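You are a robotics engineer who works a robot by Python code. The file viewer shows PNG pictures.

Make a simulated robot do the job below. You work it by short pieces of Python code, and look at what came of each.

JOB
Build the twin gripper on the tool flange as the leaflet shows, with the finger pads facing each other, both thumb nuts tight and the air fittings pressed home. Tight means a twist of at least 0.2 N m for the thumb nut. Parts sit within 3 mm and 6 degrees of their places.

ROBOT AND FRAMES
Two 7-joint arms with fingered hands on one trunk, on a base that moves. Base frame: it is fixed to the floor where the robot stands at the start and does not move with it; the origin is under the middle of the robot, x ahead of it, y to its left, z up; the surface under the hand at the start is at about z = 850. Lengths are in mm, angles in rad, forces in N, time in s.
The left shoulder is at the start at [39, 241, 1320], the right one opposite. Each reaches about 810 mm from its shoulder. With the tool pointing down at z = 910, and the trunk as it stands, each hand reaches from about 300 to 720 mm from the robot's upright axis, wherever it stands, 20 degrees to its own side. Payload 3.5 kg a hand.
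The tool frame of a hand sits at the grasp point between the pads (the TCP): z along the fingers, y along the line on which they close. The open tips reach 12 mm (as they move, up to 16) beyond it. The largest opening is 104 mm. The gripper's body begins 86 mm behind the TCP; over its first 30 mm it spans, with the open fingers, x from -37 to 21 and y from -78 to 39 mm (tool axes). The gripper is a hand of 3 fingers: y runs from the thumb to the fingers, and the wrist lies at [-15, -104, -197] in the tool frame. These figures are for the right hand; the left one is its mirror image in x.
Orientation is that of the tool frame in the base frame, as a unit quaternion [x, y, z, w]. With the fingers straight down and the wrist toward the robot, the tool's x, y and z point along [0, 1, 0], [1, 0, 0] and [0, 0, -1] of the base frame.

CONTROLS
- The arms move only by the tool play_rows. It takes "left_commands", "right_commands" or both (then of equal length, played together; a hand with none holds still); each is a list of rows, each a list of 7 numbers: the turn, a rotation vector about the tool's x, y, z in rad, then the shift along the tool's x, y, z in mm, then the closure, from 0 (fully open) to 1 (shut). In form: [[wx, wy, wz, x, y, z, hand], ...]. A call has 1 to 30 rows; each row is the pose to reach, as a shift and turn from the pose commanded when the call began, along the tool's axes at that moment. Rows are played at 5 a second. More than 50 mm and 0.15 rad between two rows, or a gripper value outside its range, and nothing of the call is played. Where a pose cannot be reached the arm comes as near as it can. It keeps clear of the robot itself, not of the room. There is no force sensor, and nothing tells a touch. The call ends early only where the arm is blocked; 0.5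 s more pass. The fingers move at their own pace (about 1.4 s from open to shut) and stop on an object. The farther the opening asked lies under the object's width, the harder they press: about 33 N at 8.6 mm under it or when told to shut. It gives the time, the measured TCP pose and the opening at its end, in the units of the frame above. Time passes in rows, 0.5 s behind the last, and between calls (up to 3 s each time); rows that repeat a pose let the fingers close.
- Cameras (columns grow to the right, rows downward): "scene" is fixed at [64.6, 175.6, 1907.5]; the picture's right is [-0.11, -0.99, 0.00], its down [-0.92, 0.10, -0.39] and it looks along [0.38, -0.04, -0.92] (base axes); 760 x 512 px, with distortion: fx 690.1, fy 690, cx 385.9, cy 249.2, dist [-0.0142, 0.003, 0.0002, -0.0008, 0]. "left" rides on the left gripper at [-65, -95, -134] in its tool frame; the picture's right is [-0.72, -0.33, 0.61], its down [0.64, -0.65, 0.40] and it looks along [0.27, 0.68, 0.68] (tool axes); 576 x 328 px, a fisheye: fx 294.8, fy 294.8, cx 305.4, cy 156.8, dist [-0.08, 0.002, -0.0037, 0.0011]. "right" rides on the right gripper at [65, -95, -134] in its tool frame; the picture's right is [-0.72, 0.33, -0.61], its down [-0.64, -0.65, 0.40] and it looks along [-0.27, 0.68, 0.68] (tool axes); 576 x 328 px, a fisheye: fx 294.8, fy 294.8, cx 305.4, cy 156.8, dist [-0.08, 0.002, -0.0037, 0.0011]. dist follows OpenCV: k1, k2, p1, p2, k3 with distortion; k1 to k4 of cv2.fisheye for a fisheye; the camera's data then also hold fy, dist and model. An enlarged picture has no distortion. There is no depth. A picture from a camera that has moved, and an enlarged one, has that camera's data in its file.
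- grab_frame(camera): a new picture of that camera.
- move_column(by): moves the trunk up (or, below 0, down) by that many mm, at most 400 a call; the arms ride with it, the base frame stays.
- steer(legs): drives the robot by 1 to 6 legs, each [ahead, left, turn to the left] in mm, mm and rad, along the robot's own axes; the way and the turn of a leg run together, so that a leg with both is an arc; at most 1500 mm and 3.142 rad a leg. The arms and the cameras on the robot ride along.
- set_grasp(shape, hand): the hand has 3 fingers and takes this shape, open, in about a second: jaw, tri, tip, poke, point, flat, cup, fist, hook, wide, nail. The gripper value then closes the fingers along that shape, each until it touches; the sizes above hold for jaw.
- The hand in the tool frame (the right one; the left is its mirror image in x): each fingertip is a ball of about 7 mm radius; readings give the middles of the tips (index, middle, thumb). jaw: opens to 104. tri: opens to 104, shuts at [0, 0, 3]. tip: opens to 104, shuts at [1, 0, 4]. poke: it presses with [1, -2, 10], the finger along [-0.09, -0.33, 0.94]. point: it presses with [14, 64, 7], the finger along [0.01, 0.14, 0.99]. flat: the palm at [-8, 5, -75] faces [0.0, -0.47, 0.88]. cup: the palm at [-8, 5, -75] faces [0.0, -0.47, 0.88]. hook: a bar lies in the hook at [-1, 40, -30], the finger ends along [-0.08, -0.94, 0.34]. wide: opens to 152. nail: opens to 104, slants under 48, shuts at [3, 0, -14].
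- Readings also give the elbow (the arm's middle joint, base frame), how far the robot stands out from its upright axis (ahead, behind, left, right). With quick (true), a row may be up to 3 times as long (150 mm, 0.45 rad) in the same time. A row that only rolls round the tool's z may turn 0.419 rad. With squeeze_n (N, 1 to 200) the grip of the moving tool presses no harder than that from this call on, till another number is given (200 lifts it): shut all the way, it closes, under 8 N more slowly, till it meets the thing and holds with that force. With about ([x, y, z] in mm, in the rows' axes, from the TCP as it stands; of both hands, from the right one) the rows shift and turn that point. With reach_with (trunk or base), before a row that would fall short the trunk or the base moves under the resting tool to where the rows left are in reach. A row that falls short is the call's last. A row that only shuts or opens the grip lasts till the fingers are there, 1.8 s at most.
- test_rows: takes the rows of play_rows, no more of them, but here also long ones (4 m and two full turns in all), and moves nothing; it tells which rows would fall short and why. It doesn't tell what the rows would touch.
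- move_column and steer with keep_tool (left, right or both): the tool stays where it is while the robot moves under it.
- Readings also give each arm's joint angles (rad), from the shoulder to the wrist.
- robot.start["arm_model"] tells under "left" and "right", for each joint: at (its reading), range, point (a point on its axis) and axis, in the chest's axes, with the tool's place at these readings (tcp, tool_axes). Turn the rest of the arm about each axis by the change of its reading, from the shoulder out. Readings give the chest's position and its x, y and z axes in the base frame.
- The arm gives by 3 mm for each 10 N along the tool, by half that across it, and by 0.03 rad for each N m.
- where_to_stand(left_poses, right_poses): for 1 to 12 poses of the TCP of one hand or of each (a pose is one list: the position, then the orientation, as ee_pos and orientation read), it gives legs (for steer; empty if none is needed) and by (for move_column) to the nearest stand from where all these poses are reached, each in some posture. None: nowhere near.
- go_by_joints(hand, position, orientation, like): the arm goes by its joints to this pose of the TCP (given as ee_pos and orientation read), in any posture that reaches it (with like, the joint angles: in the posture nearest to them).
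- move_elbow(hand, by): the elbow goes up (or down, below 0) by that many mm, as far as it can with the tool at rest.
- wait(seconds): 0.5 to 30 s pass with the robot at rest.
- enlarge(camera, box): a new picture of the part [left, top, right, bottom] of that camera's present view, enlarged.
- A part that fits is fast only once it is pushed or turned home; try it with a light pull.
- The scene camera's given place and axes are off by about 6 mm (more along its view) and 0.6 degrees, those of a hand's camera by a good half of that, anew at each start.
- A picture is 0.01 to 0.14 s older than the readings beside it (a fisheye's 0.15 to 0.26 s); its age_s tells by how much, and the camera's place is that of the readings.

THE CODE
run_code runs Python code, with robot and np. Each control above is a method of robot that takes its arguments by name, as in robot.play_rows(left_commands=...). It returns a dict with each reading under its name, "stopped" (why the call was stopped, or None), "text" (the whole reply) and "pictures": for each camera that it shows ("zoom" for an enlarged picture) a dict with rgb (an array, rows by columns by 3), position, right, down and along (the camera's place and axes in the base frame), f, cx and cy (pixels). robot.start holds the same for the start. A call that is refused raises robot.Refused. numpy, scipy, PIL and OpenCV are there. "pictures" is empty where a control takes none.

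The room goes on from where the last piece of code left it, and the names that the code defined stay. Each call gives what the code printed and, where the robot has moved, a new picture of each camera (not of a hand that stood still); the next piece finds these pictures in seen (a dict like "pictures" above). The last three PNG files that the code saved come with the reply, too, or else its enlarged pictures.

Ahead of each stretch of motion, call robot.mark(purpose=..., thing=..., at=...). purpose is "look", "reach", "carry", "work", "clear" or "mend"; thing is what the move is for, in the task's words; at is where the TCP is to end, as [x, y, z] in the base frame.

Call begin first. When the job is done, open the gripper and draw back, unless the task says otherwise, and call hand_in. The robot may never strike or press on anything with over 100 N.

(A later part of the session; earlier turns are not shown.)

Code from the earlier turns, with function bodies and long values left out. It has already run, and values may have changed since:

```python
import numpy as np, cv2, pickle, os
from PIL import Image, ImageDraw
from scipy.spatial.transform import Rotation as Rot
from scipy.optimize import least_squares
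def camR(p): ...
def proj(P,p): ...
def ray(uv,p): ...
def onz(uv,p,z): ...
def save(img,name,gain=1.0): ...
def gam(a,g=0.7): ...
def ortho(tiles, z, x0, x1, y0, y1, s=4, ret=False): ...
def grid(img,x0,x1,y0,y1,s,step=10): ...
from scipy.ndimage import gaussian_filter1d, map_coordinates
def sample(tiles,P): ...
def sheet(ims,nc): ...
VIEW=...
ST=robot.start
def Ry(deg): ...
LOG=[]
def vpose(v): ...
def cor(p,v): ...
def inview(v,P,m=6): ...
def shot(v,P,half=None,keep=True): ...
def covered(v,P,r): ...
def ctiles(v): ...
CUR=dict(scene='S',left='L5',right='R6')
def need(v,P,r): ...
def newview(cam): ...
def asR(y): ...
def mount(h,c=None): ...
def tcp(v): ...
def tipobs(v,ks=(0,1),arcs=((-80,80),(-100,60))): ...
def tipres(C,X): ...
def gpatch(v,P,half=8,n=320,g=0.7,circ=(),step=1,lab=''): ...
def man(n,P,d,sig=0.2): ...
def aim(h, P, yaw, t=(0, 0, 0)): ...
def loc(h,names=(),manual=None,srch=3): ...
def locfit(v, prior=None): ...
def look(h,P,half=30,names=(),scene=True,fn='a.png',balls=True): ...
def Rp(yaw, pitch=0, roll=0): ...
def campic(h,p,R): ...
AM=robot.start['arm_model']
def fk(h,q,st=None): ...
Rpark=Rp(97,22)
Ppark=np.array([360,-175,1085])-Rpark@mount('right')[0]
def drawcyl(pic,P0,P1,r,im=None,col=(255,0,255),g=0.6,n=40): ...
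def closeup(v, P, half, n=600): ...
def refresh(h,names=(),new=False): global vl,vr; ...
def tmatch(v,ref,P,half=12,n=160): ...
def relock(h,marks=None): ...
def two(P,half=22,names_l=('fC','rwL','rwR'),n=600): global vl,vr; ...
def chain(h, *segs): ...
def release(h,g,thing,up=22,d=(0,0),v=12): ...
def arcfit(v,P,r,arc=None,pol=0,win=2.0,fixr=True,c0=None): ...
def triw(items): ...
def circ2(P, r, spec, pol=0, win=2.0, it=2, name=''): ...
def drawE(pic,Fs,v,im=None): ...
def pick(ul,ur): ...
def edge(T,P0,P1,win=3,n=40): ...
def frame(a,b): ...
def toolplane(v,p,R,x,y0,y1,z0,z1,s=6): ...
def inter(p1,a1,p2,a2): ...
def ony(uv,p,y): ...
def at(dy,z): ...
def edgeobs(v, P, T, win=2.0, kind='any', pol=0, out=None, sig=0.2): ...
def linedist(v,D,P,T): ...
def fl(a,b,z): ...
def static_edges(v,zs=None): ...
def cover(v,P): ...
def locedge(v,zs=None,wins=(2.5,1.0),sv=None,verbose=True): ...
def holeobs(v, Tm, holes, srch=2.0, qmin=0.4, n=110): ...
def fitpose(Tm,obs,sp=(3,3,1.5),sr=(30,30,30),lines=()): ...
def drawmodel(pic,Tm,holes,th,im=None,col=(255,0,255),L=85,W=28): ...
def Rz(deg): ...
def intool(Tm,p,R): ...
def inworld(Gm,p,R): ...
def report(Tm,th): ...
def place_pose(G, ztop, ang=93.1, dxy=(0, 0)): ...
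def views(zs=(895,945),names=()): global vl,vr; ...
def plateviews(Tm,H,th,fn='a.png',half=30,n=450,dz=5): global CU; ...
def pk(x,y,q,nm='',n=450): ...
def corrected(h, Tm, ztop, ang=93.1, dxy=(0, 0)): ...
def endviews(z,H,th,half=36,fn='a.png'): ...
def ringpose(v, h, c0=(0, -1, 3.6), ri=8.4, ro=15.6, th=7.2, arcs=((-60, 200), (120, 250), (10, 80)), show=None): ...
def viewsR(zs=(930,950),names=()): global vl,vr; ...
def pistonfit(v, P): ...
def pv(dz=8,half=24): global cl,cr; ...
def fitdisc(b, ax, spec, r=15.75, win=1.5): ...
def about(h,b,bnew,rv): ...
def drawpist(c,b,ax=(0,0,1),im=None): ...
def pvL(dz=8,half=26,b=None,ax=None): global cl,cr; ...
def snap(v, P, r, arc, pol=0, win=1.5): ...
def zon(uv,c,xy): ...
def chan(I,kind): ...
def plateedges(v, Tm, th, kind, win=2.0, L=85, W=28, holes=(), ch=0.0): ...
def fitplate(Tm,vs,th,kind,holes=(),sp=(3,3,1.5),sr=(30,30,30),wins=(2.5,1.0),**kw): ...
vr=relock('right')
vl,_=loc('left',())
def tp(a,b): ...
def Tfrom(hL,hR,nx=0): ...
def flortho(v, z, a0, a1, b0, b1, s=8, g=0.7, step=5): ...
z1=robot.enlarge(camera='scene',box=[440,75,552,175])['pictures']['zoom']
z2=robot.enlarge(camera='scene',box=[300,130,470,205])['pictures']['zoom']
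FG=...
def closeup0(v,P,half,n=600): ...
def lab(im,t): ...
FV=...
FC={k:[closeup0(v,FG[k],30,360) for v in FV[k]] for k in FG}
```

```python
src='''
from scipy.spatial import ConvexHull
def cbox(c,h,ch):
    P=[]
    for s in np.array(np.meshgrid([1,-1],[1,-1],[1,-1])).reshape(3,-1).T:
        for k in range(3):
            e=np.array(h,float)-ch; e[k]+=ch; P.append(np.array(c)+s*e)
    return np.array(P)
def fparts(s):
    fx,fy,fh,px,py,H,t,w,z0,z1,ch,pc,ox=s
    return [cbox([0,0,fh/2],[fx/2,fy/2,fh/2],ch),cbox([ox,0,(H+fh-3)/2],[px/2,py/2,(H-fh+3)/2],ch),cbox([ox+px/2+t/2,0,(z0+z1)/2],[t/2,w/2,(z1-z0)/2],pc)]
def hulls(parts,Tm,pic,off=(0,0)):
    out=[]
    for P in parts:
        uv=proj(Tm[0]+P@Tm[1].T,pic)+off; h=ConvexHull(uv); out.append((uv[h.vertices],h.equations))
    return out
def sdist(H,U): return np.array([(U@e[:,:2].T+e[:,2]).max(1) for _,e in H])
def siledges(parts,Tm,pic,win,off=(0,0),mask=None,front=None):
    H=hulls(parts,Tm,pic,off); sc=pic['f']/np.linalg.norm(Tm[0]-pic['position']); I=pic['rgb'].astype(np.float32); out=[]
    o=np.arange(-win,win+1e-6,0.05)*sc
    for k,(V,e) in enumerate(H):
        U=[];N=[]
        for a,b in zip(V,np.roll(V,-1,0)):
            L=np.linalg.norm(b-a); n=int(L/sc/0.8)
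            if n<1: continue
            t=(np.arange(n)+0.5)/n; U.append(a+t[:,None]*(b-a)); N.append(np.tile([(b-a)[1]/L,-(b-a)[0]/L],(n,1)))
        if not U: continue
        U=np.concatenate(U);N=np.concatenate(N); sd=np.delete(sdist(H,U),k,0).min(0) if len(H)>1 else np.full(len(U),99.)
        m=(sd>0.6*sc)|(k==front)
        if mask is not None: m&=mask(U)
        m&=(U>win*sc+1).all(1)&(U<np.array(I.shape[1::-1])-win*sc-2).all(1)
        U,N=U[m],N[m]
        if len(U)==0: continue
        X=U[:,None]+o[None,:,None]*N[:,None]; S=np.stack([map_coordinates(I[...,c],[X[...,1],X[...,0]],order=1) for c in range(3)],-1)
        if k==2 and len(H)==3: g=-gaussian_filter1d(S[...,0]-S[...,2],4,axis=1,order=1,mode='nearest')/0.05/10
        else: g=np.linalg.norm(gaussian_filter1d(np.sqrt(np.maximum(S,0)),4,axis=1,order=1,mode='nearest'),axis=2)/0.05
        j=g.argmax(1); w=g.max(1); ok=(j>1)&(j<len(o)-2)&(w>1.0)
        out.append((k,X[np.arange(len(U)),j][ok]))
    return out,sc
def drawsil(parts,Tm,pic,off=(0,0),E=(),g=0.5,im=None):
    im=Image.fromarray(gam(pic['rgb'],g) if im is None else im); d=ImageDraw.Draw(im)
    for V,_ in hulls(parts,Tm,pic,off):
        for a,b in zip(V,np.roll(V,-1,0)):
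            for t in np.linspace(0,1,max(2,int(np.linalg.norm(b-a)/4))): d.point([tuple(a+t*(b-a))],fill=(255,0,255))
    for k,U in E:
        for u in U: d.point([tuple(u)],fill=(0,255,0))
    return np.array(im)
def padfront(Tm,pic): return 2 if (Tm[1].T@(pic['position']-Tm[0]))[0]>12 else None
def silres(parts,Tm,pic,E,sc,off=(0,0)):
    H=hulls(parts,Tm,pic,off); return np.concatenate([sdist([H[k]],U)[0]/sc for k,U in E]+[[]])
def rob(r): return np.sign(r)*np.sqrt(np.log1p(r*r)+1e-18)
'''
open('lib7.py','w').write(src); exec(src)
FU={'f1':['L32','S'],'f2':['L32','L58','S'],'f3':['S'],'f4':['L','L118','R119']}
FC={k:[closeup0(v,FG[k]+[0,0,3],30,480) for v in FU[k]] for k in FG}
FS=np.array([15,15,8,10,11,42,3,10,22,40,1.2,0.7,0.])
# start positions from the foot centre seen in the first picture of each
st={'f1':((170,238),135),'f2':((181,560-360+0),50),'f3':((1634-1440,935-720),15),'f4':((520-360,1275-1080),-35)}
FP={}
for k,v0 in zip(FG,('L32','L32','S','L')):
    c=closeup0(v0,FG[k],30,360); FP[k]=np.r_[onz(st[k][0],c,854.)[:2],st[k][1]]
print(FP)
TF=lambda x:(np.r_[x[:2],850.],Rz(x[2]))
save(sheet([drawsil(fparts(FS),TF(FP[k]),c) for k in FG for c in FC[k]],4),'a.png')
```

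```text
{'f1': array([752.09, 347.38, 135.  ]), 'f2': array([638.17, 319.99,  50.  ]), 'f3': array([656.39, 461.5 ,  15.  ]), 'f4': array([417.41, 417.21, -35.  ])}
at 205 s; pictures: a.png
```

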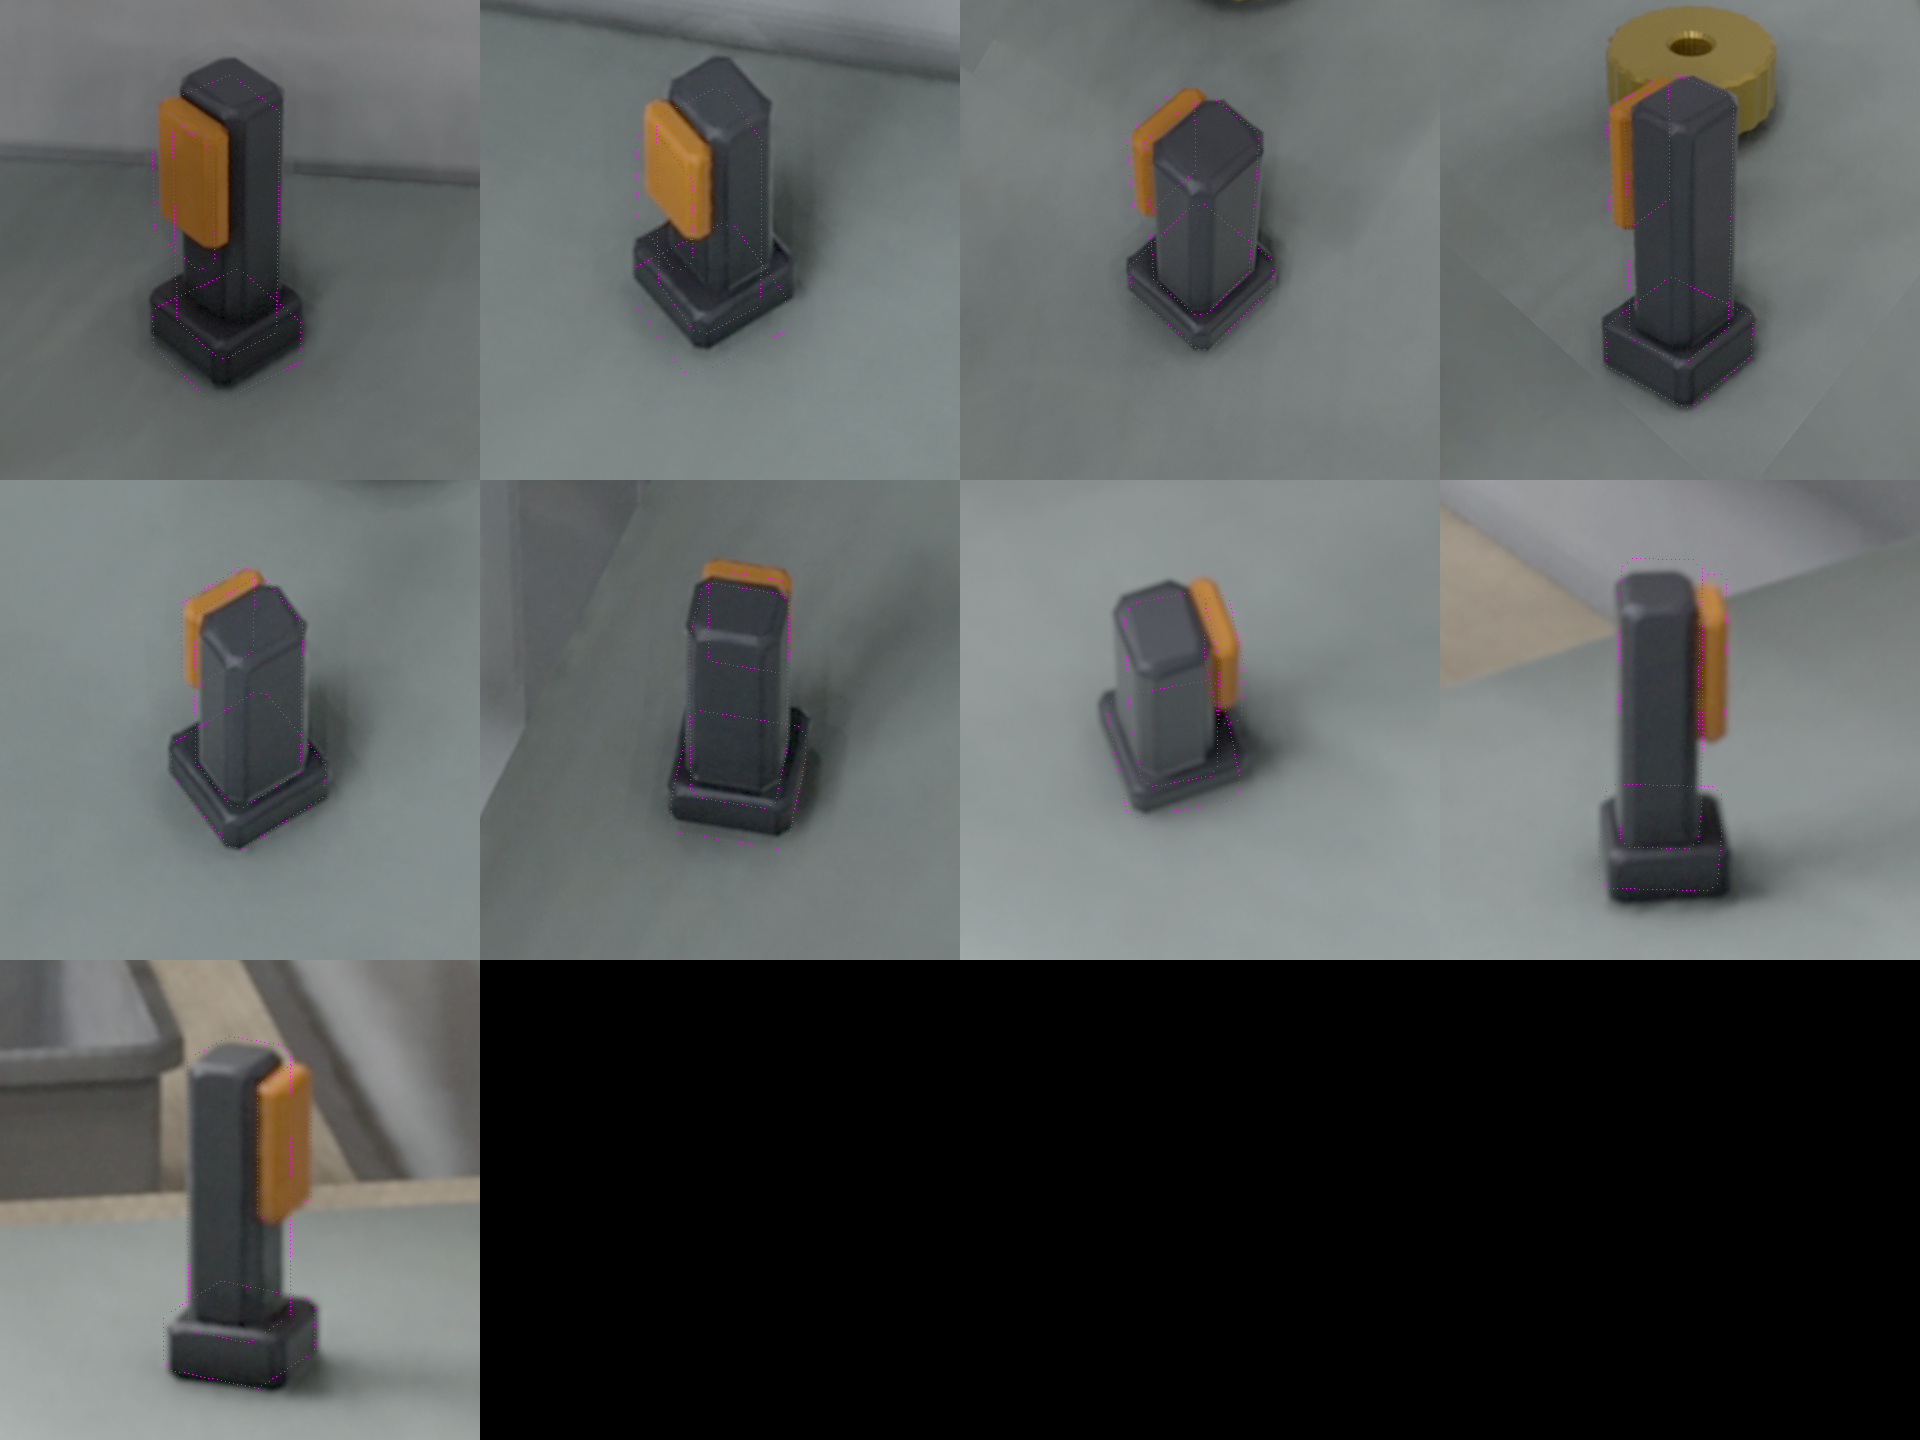

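```python
FP['f1']=np.array([755.5,347.0,146.]); FP['f3'][0]+=1.5
keys=list(FG); nv=sum(len(FC[k]) for k in keys); offs=np.zeros((nv,2)); FS0=FS.copy()
for win in (3,2,1.2,0.8):
    ED=[]; i=0
    for k in keys:
        for c in FC[k]:
            E,sc=siledges(fparts(FS),TF(FP[k]),c,win,offs[i]*8,front=padfront(TF(FP[k]),c)); ED.append((k,c,E,sc)); i+=1
    def f(q):
        s=q[:13]; X=q[13:25].reshape(4,3); O=q[25:].reshape(-1,2); parts=fparts(s)
        r=[rob(silres(parts,TF(X[keys.index(k)]),c,E,sc,O[i]*8)/0.2)*0.5 for i,(k,c,E,sc) in enumerate(ED)]
        return np.r_[np.concatenate(r),(s-FS0)/1.0,O.ravel()/0.6]
    q=least_squares(f,np.r_[FS,np.ravel([FP[k] for k in keys]),offs.ravel()],max_nfev=12)
    FS=q.x[:13]; offs=q.x[25:].reshape(-1,2)
    for k,x in zip(keys,q.x[13:25].reshape(4,3)): FP[k]=x
print(dict(zip('fx,fy,fh,px,py,H,t,w,z0,z1,ch,pc,ox'.split(','),FS.round(2)))); print(FP); print(offs.T)
save(sheet([drawsil(fparts(FS),TF(FP[k]),c,offs[i]*8) for i,(k,c,E,sc) in enumerate(ED)],5),'a.png')
```

```text
{'fx': np.float64(15.38), 'fy': np.float64(15.57), 'fh': np.float64(8.39), 'px': np.float64(9.1), 'py': np.float64(11.15), 'H': np.float64(42.34), 't': np.float64(3.69), 'w': np.float64(10.67), 'z0': np.float64(22.04), 'z1': np.float64(40.47), 'ch': np.float64(1.12), 'pc': np.float64(0.95), 'ox': np.float64(-0.9)}
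{'f1': array([756.1 , 347.89, 140.1 ]), 'f2': array([638.27, 319.94,  47.38]), 'f3': array([658.26, 462.62,  15.48]), 'f4': array([418.01, 417.85, -25.75])}
[[-0.11 -0.05 -0.05 -0.16 -0.07  0.05 -0.31  0.2  -0.04]
 [ 0.28 -0.38 -0.11 -0.27 -0.14 -0.   -0.62  1.69  0.81]]
at 205 s; pictures: none, as the robot has not moved
```

```python
save(sheet([drawsil(fparts(FS),TF(FP[k]),c,offs[i]*8)[40:440,110:370] for i,(k,c,E,sc) in enumerate(ED)],5),'a.png')
# the red cover's slots, and the leaflet's top view
TR=(np.array([486.3,-35.9,866.7]),Rz(2.97))
def objortho(v,Tm,x0,x1,y0,y1,z=0,s=8,g=0.7,step=5):
    c,Rm=Tm
    for a in np.arange(x0,x1+1,10):
        for b_ in np.arange(y0,y1+1,10):
            X=c+Rm@[a,b_,z]
            if CUR[VIEW[v]['cam']]==v and inview(v,X) and not covered(v,X,5): shot(v,X)
    A,B=np.meshgrid(x0+np.arange(int((x1-x0)*s))/s,y1-np.arange(int((y1-y0)*s))/s)
    im=Image.fromarray(gam(np.clip(sample(ctiles(v),c+np.stack([A,B,np.full(A.shape,z)],-1)@Rm.T),0,255),g)); d=ImageDraw.Draw(im)
    for a in np.arange(np.ceil(x0/step)*step,x1,step):
        for b_ in np.arange(np.ceil(y0/step)*step,y1,step):
            u,w=(a-x0)*s,(y1-b_)*s; d.point([(u,w),(u+1,w),(u,w+1),(u+1,w+1)],fill=(0,255,255))
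        d.text(((a-x0)*s-6,0),'%d'%a,fill=(255,255,0))
    for b_ in np.arange(np.ceil(y0/step)*step,y1,step): d.text((0,(y1-b_)*s-5),'%d'%b_,fill=(255,255,0))
    return np.array(im)
save(sheet([objortho(v,TR,-90,90,-32,32,0,9) for v in (vl,'S')],1),'b.png')
```

```text
at 205 s; pictures: a.png, b.png
```

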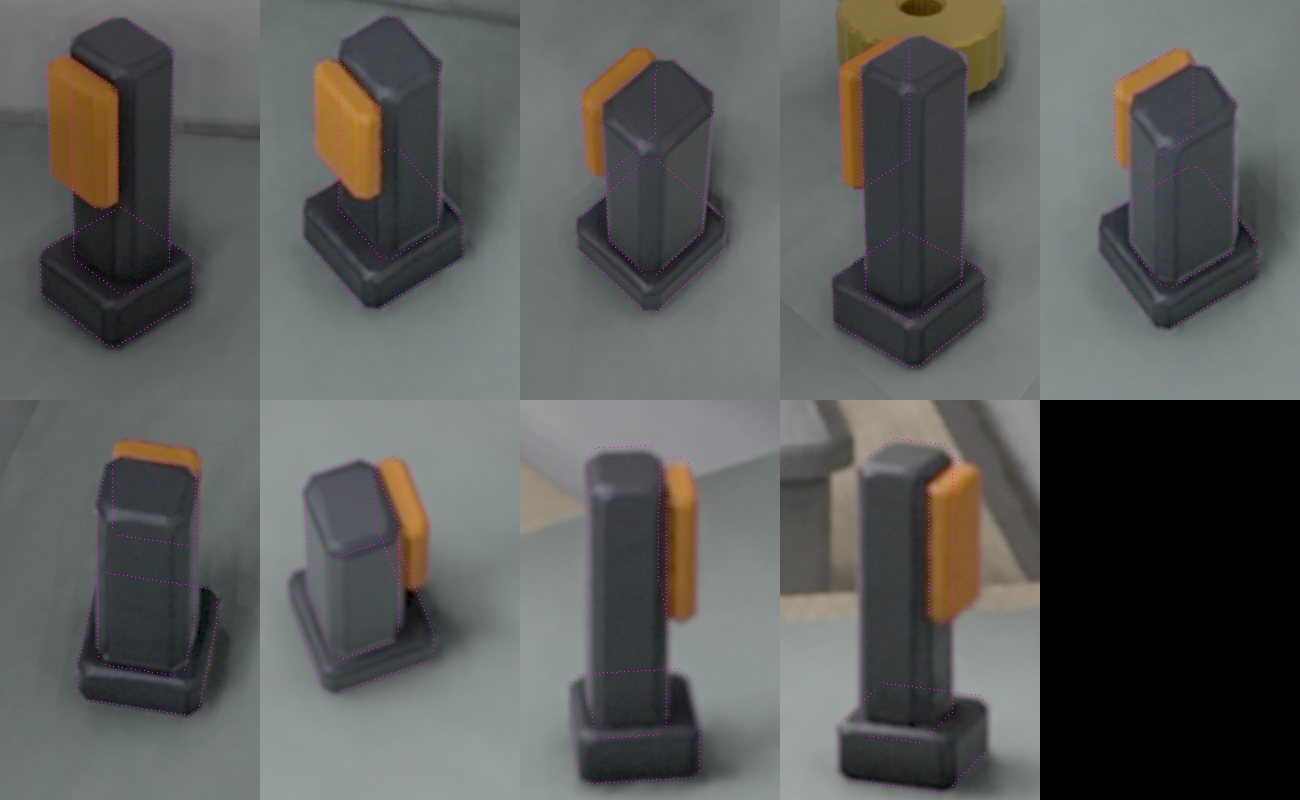

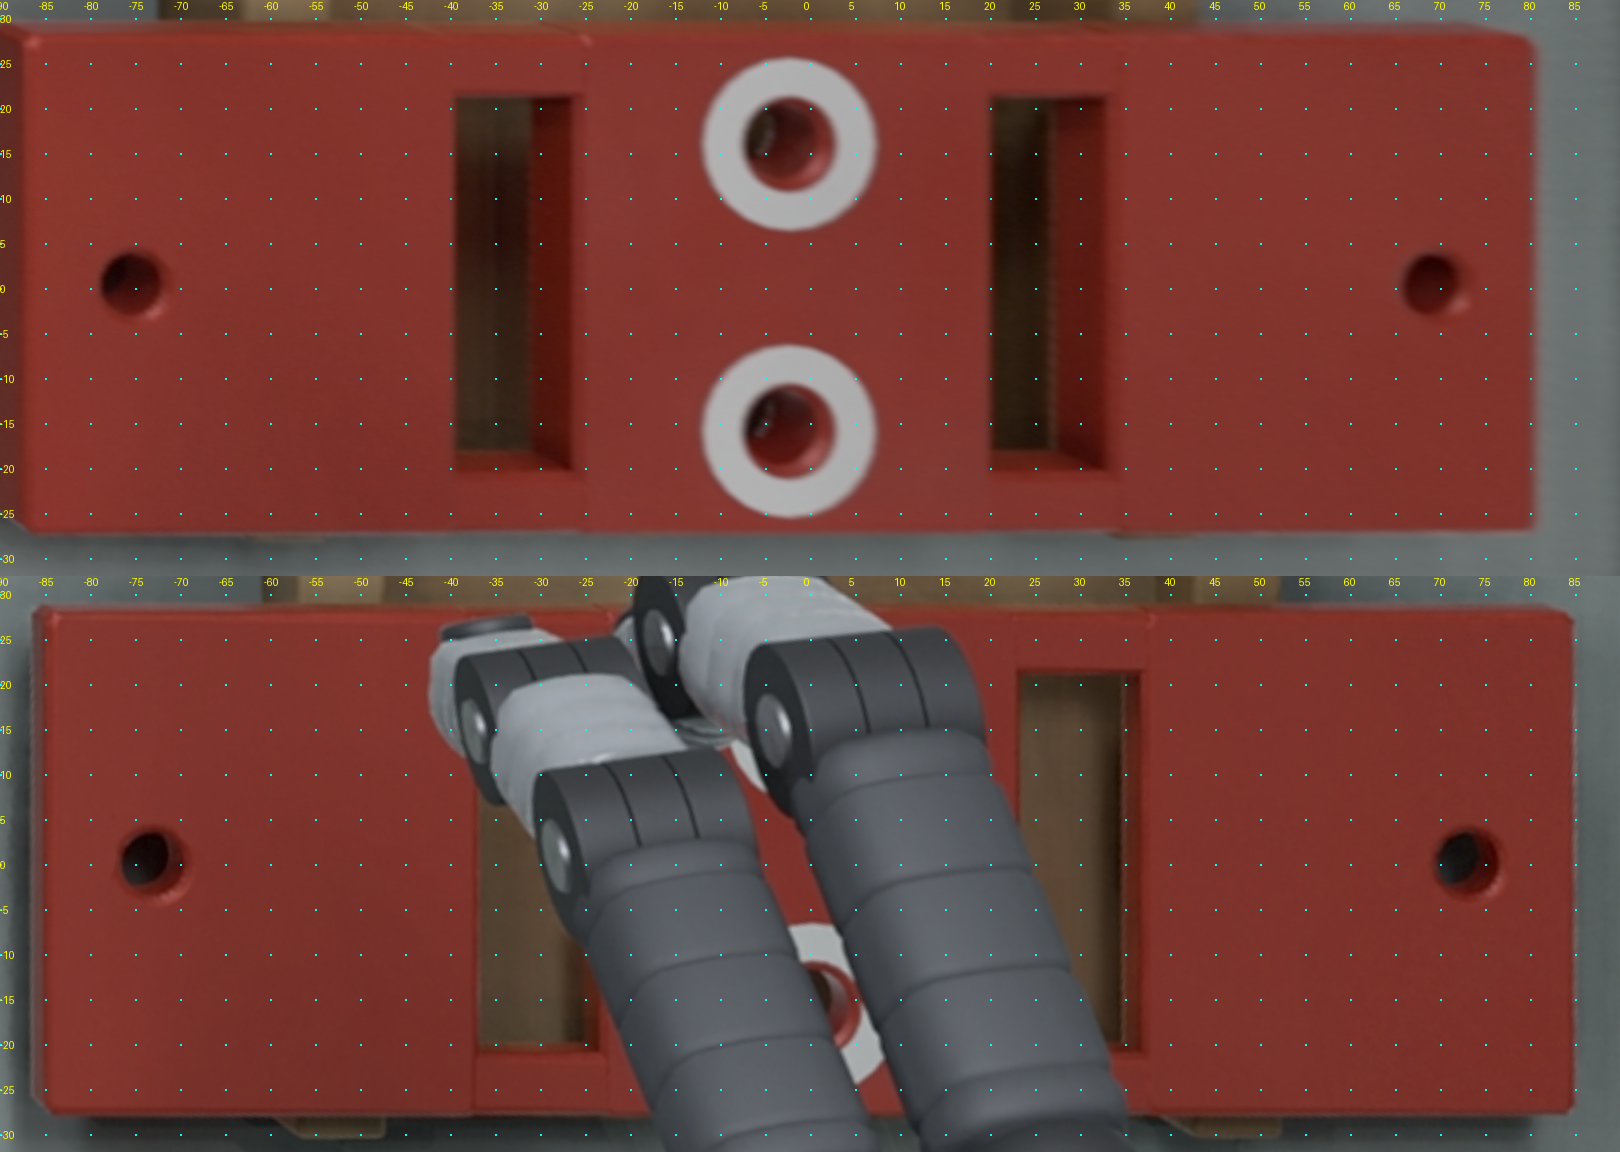

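```python
for x in np.arange(600,860,50):
    for y in np.arange(200,520,50):
        X=np.array([x,y,850.])
        if not covered('S',X,20): shot('S',X)
a=grid(gam(ortho(ctiles('S'),850,590,870,200,520,3),0.6),590,870,200,520,3,20)
b_=grid(gam(ortho(ctiles('L32')+[cor(VIEW['L32']['base'],'L32')],850,590,870,200,520,3),0.6),590,870,200,520,3,20)
save(sheet([a,b_],2),'a.png')
last=None
for L in LOG:
    c=np.array(L['chest position'])
    if last is None or np.linalg.norm(c-last)>12: print(L['time'],c,[L[k] for k in L if 'base' in k],L['left_ee_pos'],np.round(L['chest axes'],2).tolist()); last=c
print({k:v for k,v in ST.items() if k not in('pictures','text','arm_model')})
print(AM['left']['range'])
```

```text
1.4 [ -51.4   45.1 1321.3] [] [329.2, 412.4, 1146.7] [[1.0, 0.0, -0.05], [-0.0, 1.0, -0.0], [0.05, 0.0, 1.0]]
3.4 [ -26.9   45.8 1212. ] [] [330.6, 412.0, 1037.5] [[0.99, 0.0, -0.12], [-0.0, 1.0, 0.0], [0.12, -0.0, 0.99]]
{'stopped': None, 'time': 204.5, 'left_ee_pos': [296.7, 123.5, 978.9], 'left_orientation': [0.707, 0.707, 0.0, 0.0], 'left_finger_gap': 61.4, 'left_shape': 'tri', 'left_fingertips': [[-8.2, 37.3, 3.6], [8.8, 38.0, 4.0], [0.1, -39.0, 2.8]], 'left_joint angles': [1.993, 0.428, -1.965, 2.461, 0.953, -1.503, 2.119], 'left_elbow': [270.8, 387.6, 1279.9], 'right_ee_pos': [412.8, -24.6, 993.7], 'right_orientation': [-0.06, 0.98, 0.191, -0.01], 'right_finger_gap': 50.8, 'right_shape': 'tri', 'right_fingertips': [[8.7, 32.3, 3.6], [-9.0, 33.3, 3.8], [0.3, -33.8, 3.6]], 'right_joint angles': [1.211, 0.653, -1.052, 1.525, 2.044, -1.161, -1.07], 'right_elbow': [225.2, -359.7, 1101.0], "left joints allow a turn about the tool's z of": [1.222, -1.047], 'trunk travel left (down, up)': [-305.0, 449.0], 'robot x, y, heading': [-76.7, 47.1, -0.001], 'stands out':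 [572.0, 240.0, 414.0, 481.0], 'chest position': [-25.4, 45.5, 1209.9], 'chest axes': [[0.9922, 0.0001, -0.125], [-0.0001, 1.0, 0.0], [0.125, 0.0001, 0.9922]]}
[[-1.15192, 2.96706], [-0.40143, 2.56563], [-2.56563, 2.56563], [0.03491, 2.51327], [-2.86234, 2.86234], [-2.00713, 2.00713], [-3.00197, 3.00197]]
at 205 s; pictures: a.png
```

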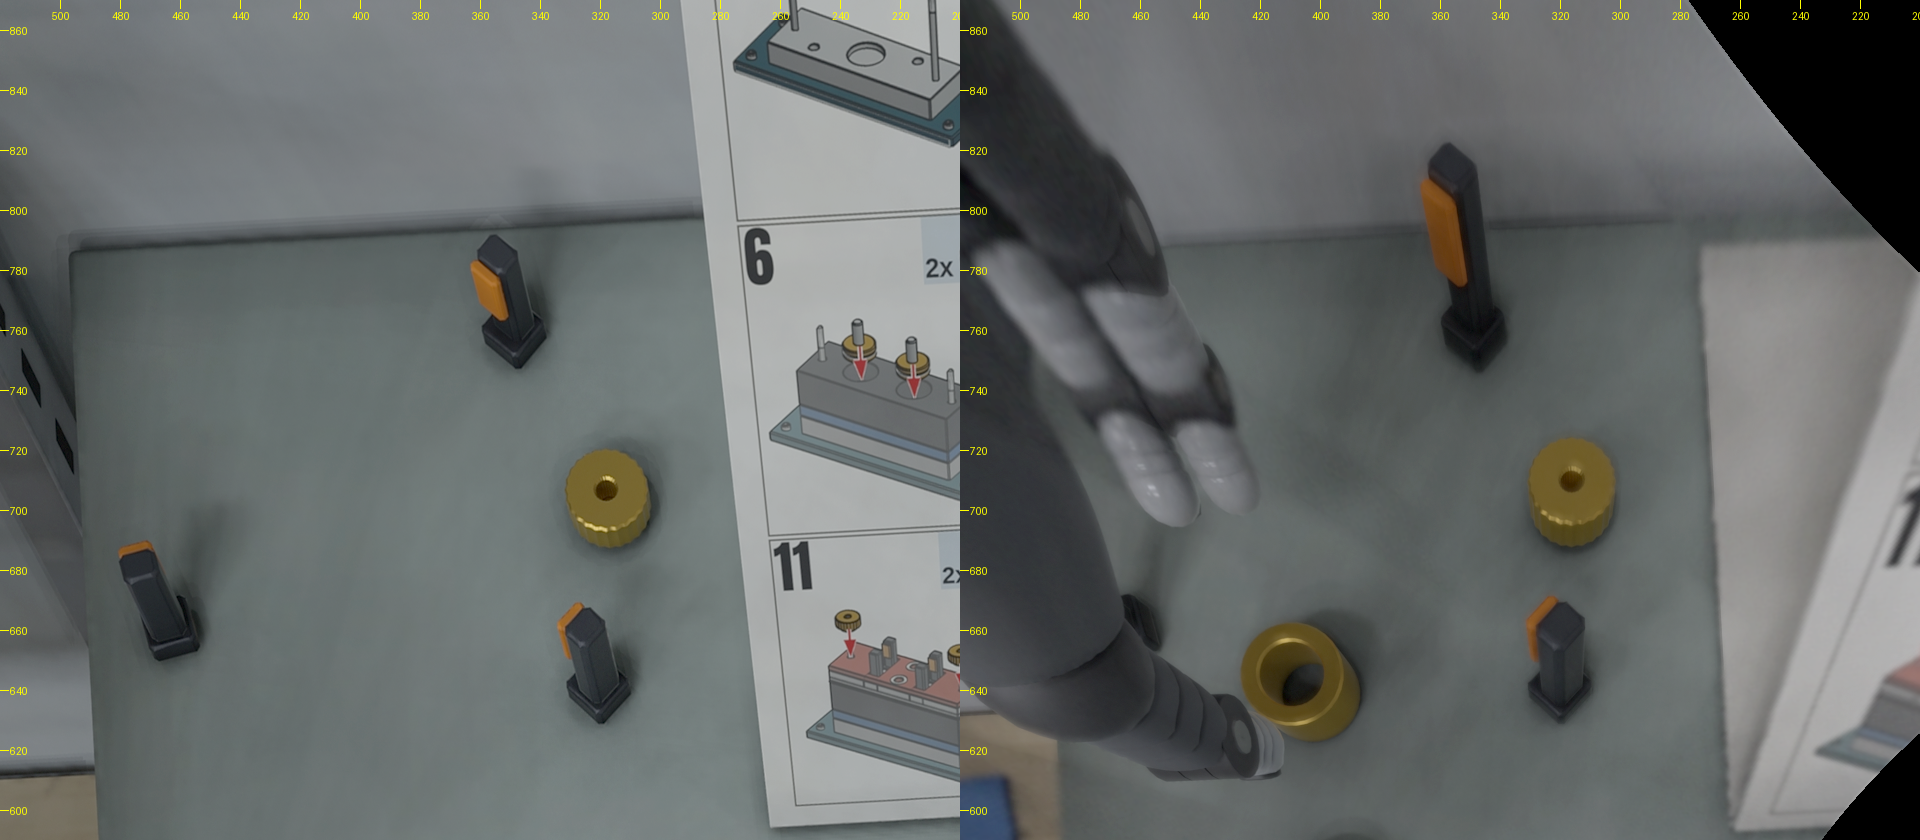

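```python
z=robot.enlarge(camera='scene',box=[540,120,760,270])['pictures']['zoom']; cz=cor(z,'S'); save(gam(z['rgb'],0.55),'a.png')
z2=robot.enlarge(camera='scene',box=[0,0,220,150])['pictures']['zoom']; cz2=cor(z2,'S'); save(gam(z2['rgb'],0.55),'b.png')
save(gam(VIEW['L58']['base']['rgb'],0.6),'c.png')
```

```text
at 205 s; pictures: a.png, b.png, c.png
```

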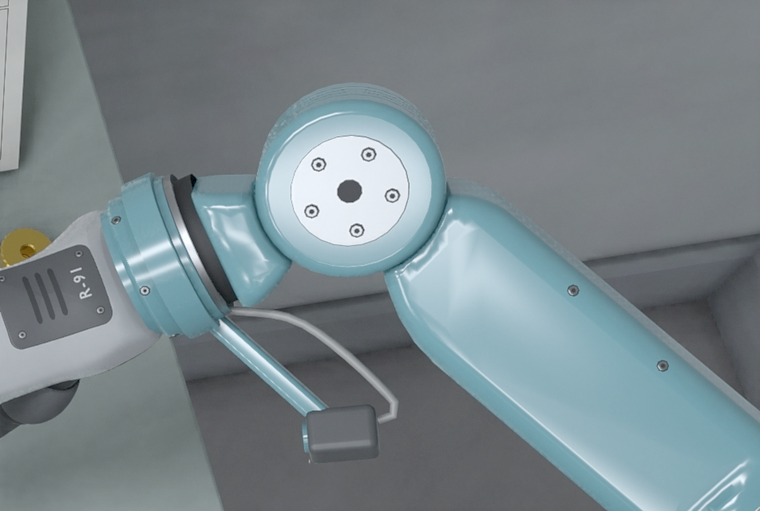

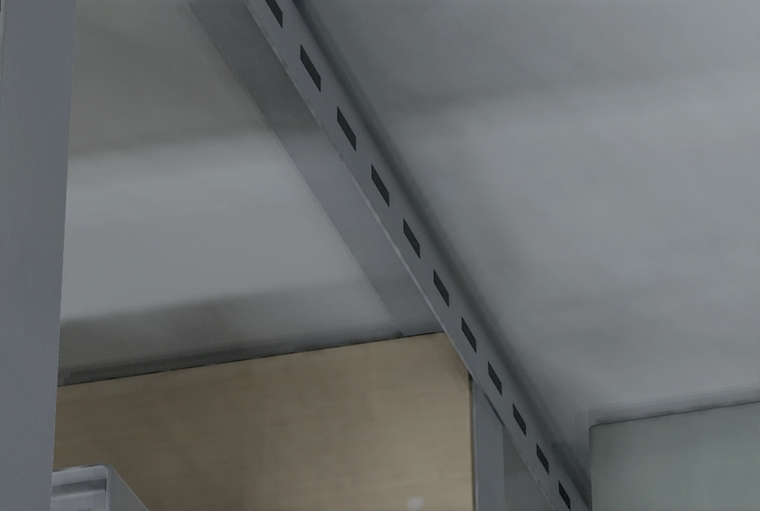

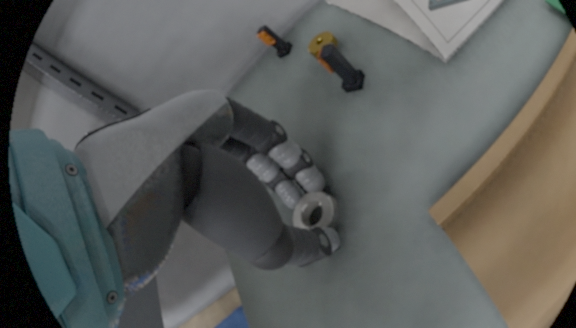

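```python
A=onz((190,381),cz,0); B=onz((410,345),cz,0); C=onz((710,303),cz,0); print(A,B,C)
k=(C[0]-A[0])/(C[1]-A[1]); print('slope',np.degrees(np.arctan(-k)),'skirting face x at y=348:',A[0]+(348-A[1])*-np.tan(np.radians(3.1)),A[0]+(348-A[1])*k)
for z in (100,120,150): print(z,onz((600,262),cz,z),onz((740,238),cz,z))
print('shelf back edge',[onz(u,cz2,950.) for u in ((60,386),(440,333))])
```

```text
[ 832.6  -532.03   -0.  ] [ 844.74 -736.19    0.  ] [  854.59 -1016.       0.  ]
slope 2.6005041244916054 skirting face x at y=348: 784.9432893874838 792.6343009245522
100 [ 862.14 -872.12  100.  ] [ 870.87 -999.13  100.  ]
120 [ 853.29 -860.63  120.  ] [ 861.92 -986.24  120.  ]
150 [ 840.01 -843.39  150.  ] [ 848.5  -966.91  150.  ]
shelf back edge [array([771.63, 727.22, 950.  ]), array([781.07, 541.13, 950.  ])]
at 205 s; pictures: none, as the robot has not moved
```

```python
def P7(p,R): return [float(x) for x in list(p)+list(Rot.from_matrix(asR(R)).as_quat())]
zg=888.; zp=971.
picks={'f3':P7((658,463,zg),15.5),'f2':P7((638,320,zg),-42.6),'f4':P7((418,418,zg),64.25),'f1':P7((756,348,zg),Rot.from_euler('y',-10,degrees=True).as_matrix()@Ry(-40)),'nutL':P7((698,316,866),0)}
pl={'Rn':P7(fl(-30.,-12.7,zp),3.1),'Rn+':P7(fl(-30.,-12.7,zp+18),3.1),'Lf':P7(fl(30.,12.7,zp),3.1),'Lf+':P7(fl(30.,12.7,zp+18),3.1),'Ln':P7(fl(30.,-12.7,zp+18),-86.9),'Rf':P7(fl(-30.,12.7,zp+18),-86.9)}
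rp=[P7(Ppark,Rpark)]
def wts(L,R=rp):
    r=robot.where_to_stand(left_poses=L,right_poses=R); return r['text']
for k in picks: print(k,wts([picks[k]]))
for k in pl: print(k,wts([pl[k]]))
print('A',wts([picks['f3'],picks['f4'],pl['Rn'],pl['Rn+'],pl['Rf']]))
print('B',wts([picks[k] for k in('f3','f2','f4')]+list(pl.values())))
print('C',wts([picks[k] for k in('f3','f2','f4','nutL')]+list(pl.values())))
print('D',wts(list(picks.values())+list(pl.values())))
```

```text
f3 legs: [[150.0, 0.0, 0.0]]
by: 0.0
f2 legs: [[150.0, 0.0, 0.0]]
by: 0.0
f4 legs: []
by: 0.0
f1 legs: [[150.0, 150.0, 0.0], [0.0, 0.0, -0.262]]
by: 0.0
nutL legs: [[75.0, 0.0, 0.0], [0.0, 0.0, -0.262]]
by: -100.0
Rn legs: []
by: 0.0
Rn+ legs: []
by: 0.0
Lf legs: []
by: 0.0
Lf+ legs: [[0.0, 75.0, 0.0]]
by: 0.0
Ln legs: []
by: 0.0
Rf legs: []
by: 0.0
A legs: [[75.0, 225.0, 0.0], [0.0, 0.0, -0.262]]
by: -100.0
B legs: [[0.0, 75.0, 0.0]]
by: -100.0
C legs: [[0.0, 150.0, 0.0], [0.0, 0.0, -0.262]]
by: -100.0
D legs: [[0.0, 300.0, 0.0], [0.0, 0.0, -0.262]]
by: -200.0
at 205 s; pictures: scene
```

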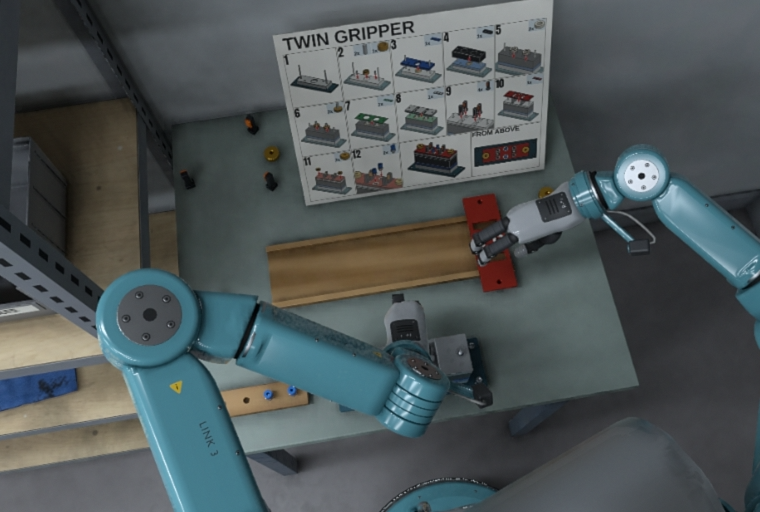

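```python
def drawpts(pic,P,col=(255,0,255),im=None,g=0.6,sc=1):
    im=Image.fromarray(gam(pic['rgb'],g)).resize((pic['rgb'].shape[1]*sc,pic['rgb'].shape[0]*sc),Image.BICUBIC) if im is None else Image.fromarray(im); d=ImageDraw.Draw(im)
    P=np.atleast_2d(P); Pc=(P-pic['position'])@camR(pic); P=P[Pc[:,2]>0.3*np.linalg.norm(Pc,axis=1)]
    if len(P):
        for u in (proj(P,pic)+0.5)*sc: d.ellipse([u[0]-1,u[1]-1,u[0]+1,u[1]+1],fill=col)
    return np.array(im)
t=np.linspace(0,2*np.pi,60); bx,by=-76.7,47.1
ring=lambda r,z:np.c_[bx+r*np.cos(t),by+r*np.sin(t),0*t+z]
axis=np.c_[np.full(27,bx),np.full(27,by),np.arange(27)*50.]
ims=[]
for v in (vr,'L95','L98'):
    c=cor(VIEW[v]['base'],v); im=drawpts(c,axis,sc=3 if 0 else 2); im=drawpts(c,ring(240,0),(0,255,0),im,sc=2); ims.append(im)
save(sheet(ims[:2],1),'a.png')
c=cor(VIEW['S']['base'],'S'); im=drawpts(c,axis,sc=2); im=drawpts(c,ring(240,0),(0,255,0),im,sc=2); im=drawpts(c,ring(240,250),(255,255,0),im,sc=2); save(im,'b.png')
print(onz((190,461),c,850),onz((637,385),c,850))
```

```text
[190.52 464.22 850.  ] [ 226.78 -226.43  850.  ]
at 205 s; pictures: a.png, b.png
```

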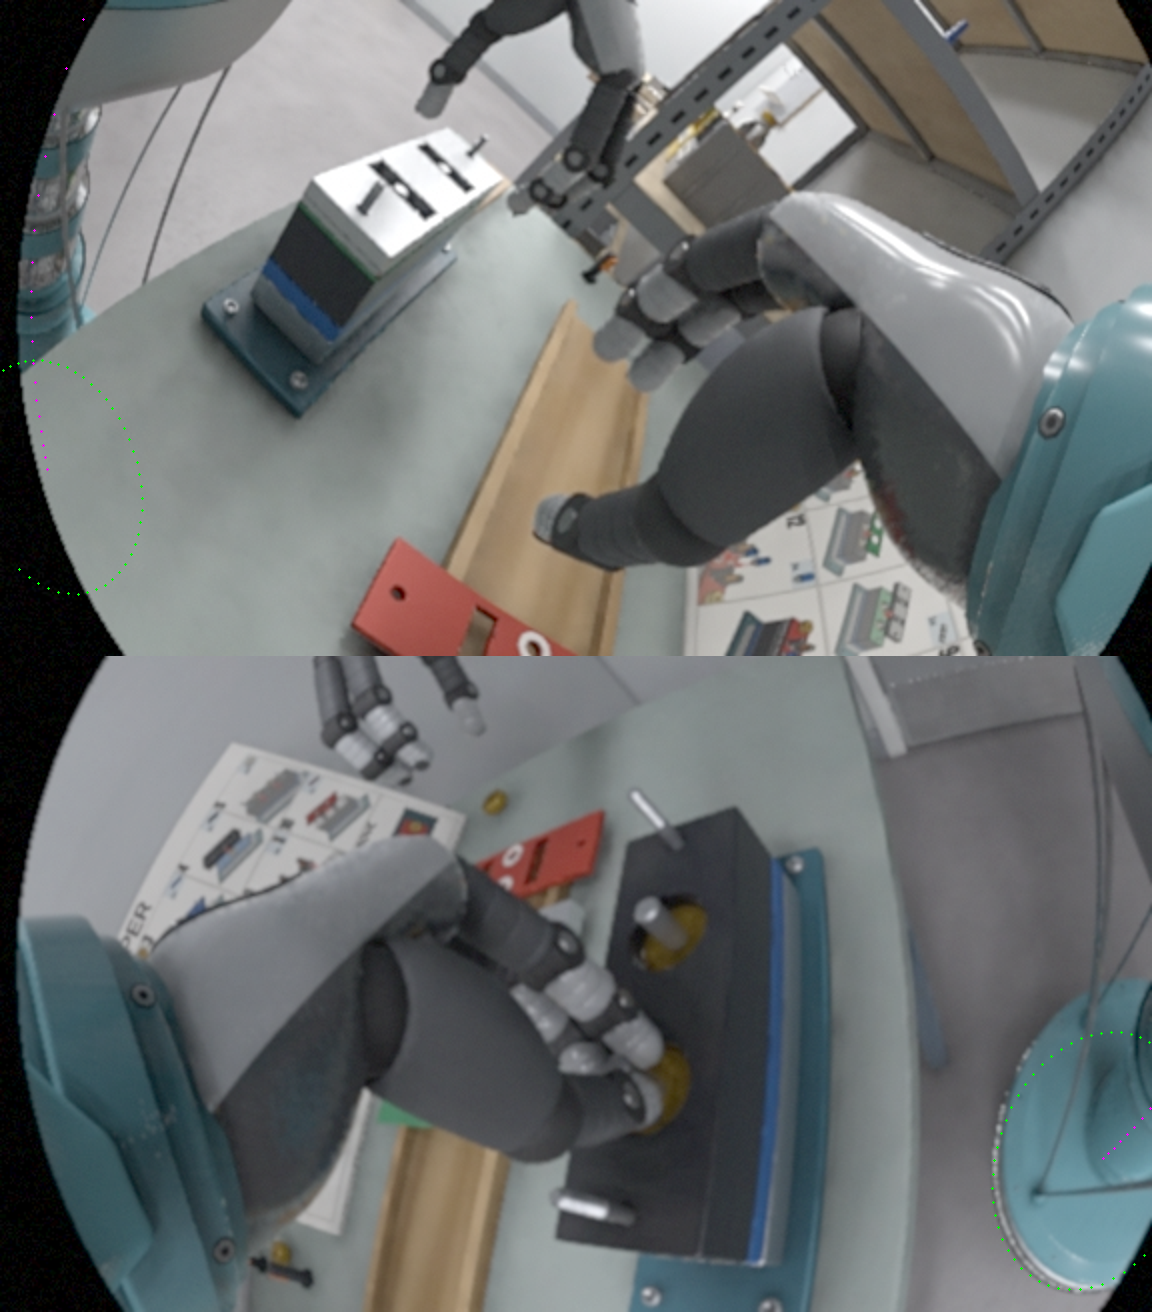

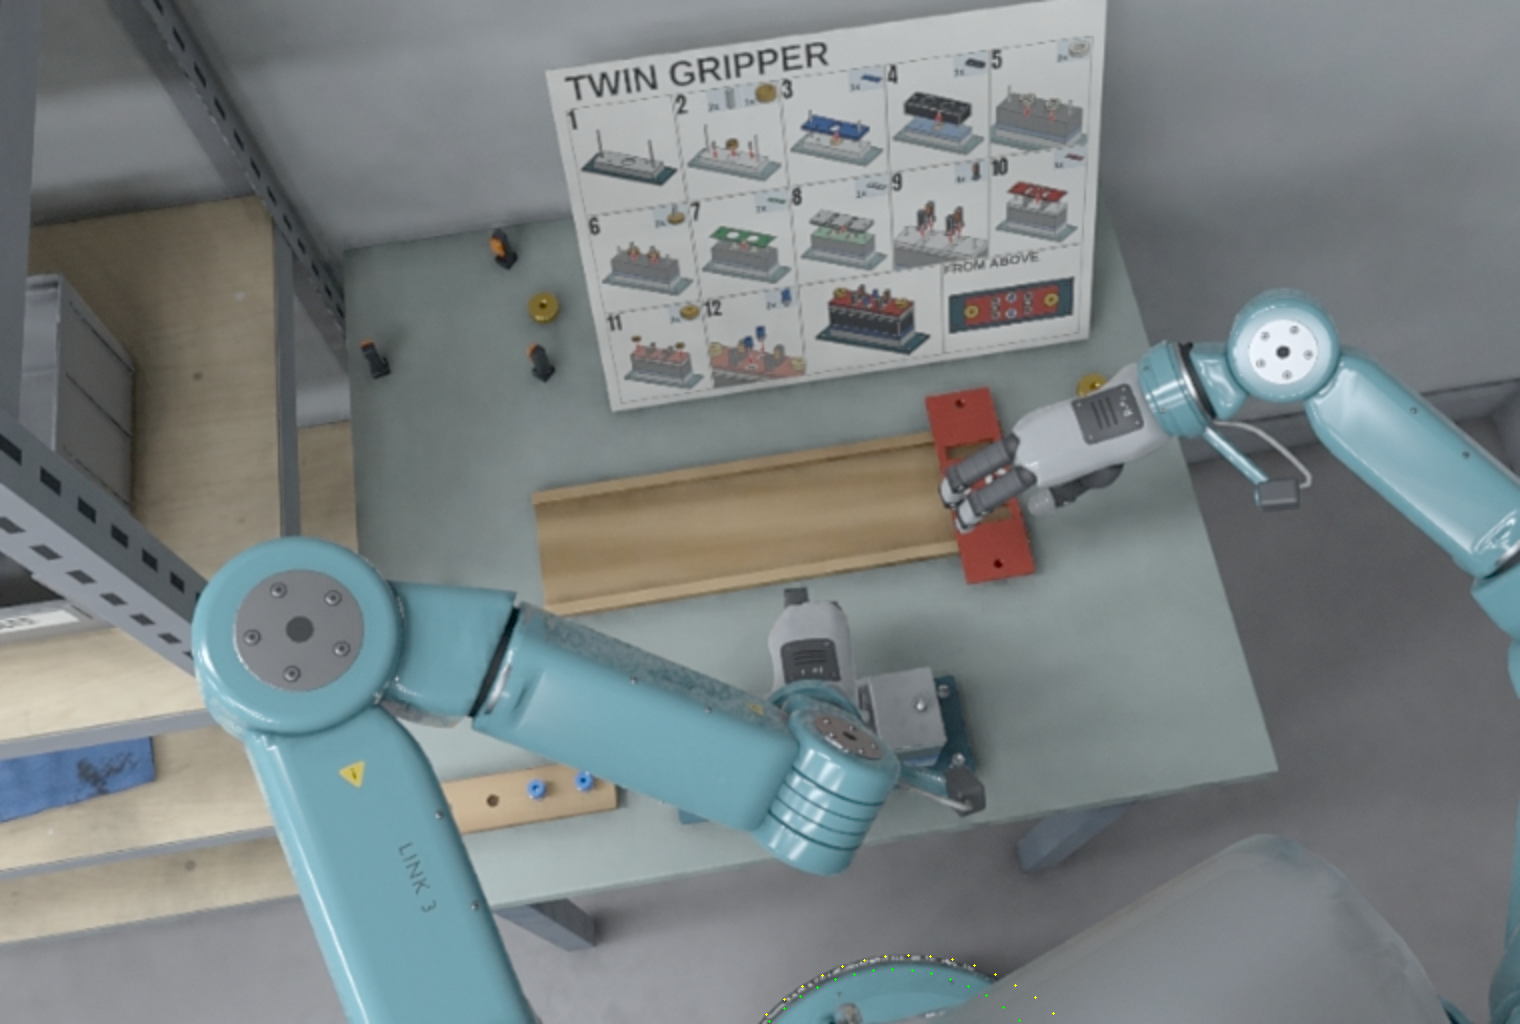

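```python
c=cor(VIEW[vr]['base'],vr)
for u in [(290,3),(262,40),(225,68),(150,92),(75,108),(228,70),(175,170),(145,280),(180,90),(100,125)]:
    d=ray(np.array(u)/2.,c)[0]; print(u,[ (c['position']+d*(y-c['position'][1])/d[1]).round() for y in (47,120)])
print(AM['left']['point'],AM['left']['axis'],AM['left']['at'],AM['left']['tcp'])
for h in ('left','right'): print(fk(h,ST[h+'_joint angles'])[2])
```

```text
(290, 3) [array([181.,  47., 991.]), array([122., 120., 960.])]
(262, 40) [array([178.,  47., 966.]), array([118., 120., 927.])]
(225, 68) [array([162.,  47., 938.]), array([ 97., 120., 889.])]
(150, 92) [array([ 98.,  47., 880.]), array([ 12., 120., 813.])]
(75, 108) [array([-21.,  47., 791.]), array([-146.,  120.,  694.])]
(228, 70) [array([165.,  47., 938.]), array([101., 120., 890.])]
(175, 170) [array([158.,  47., 861.]), array([ 91., 120., 788.])]
(145, 280) [array([163.,  47., 765.]), array([ 98., 120., 660.])]
(180, 90) [array([131.,  47., 902.]), array([ 56., 120., 843.])]
(100, 125) [array([ 41.,  47., 814.]), array([-64., 120., 726.])]
[[20.0, 173.5, 0.0], [20.0, 240.5, 0.0], [32.0, 320.1, -41.3], [86.3, 507.7, -126.5], [160.4, 481.3, -75.7], [275.0, 381.9, 37.6], [310.4, 381.9, -4.5]] [[0.0, -1.0, 0.0], [0.9603, 0.0, 0.2789], [-0.1327, -0.8795, 0.457], [0.3786, -0.4711, -0.7967], [-0.6054, 0.5251, -0.5982], [-0.4027, -0.8503, -0.3389], [-0.6439, 0.0, 0.7651]] [0.28257, 1.07477, 0.1419, 2.28481, 1.02625, -1.63869, 0.55414] [389.9, 366.8, -153.8]
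[[  -5.58  219.   1207.39]
 [  -5.58  286.   1207.39]
 [  73.1   323.62 1231.47]
 [ 270.51  387.23 1280.3 ]
 [ 263.59  300.12 1246.66]
 [ 192.64  138.92 1177.15]
 [ 225.74  138.96 1133.22]]
[[  -5.54 -128.   1207.41]
 [  -5.53 -195.   1207.41]
 [  58.03 -250.03 1173.91]
 [ 226.42 -358.41 1101.2 ]
 [ 310.69 -317.82 1105.95]
 [ 448.72 -192.7  1139.14]
 [ 443.06 -145.85 1110.88]]
at 205 s; pictures: none, as the robot has not moved
```

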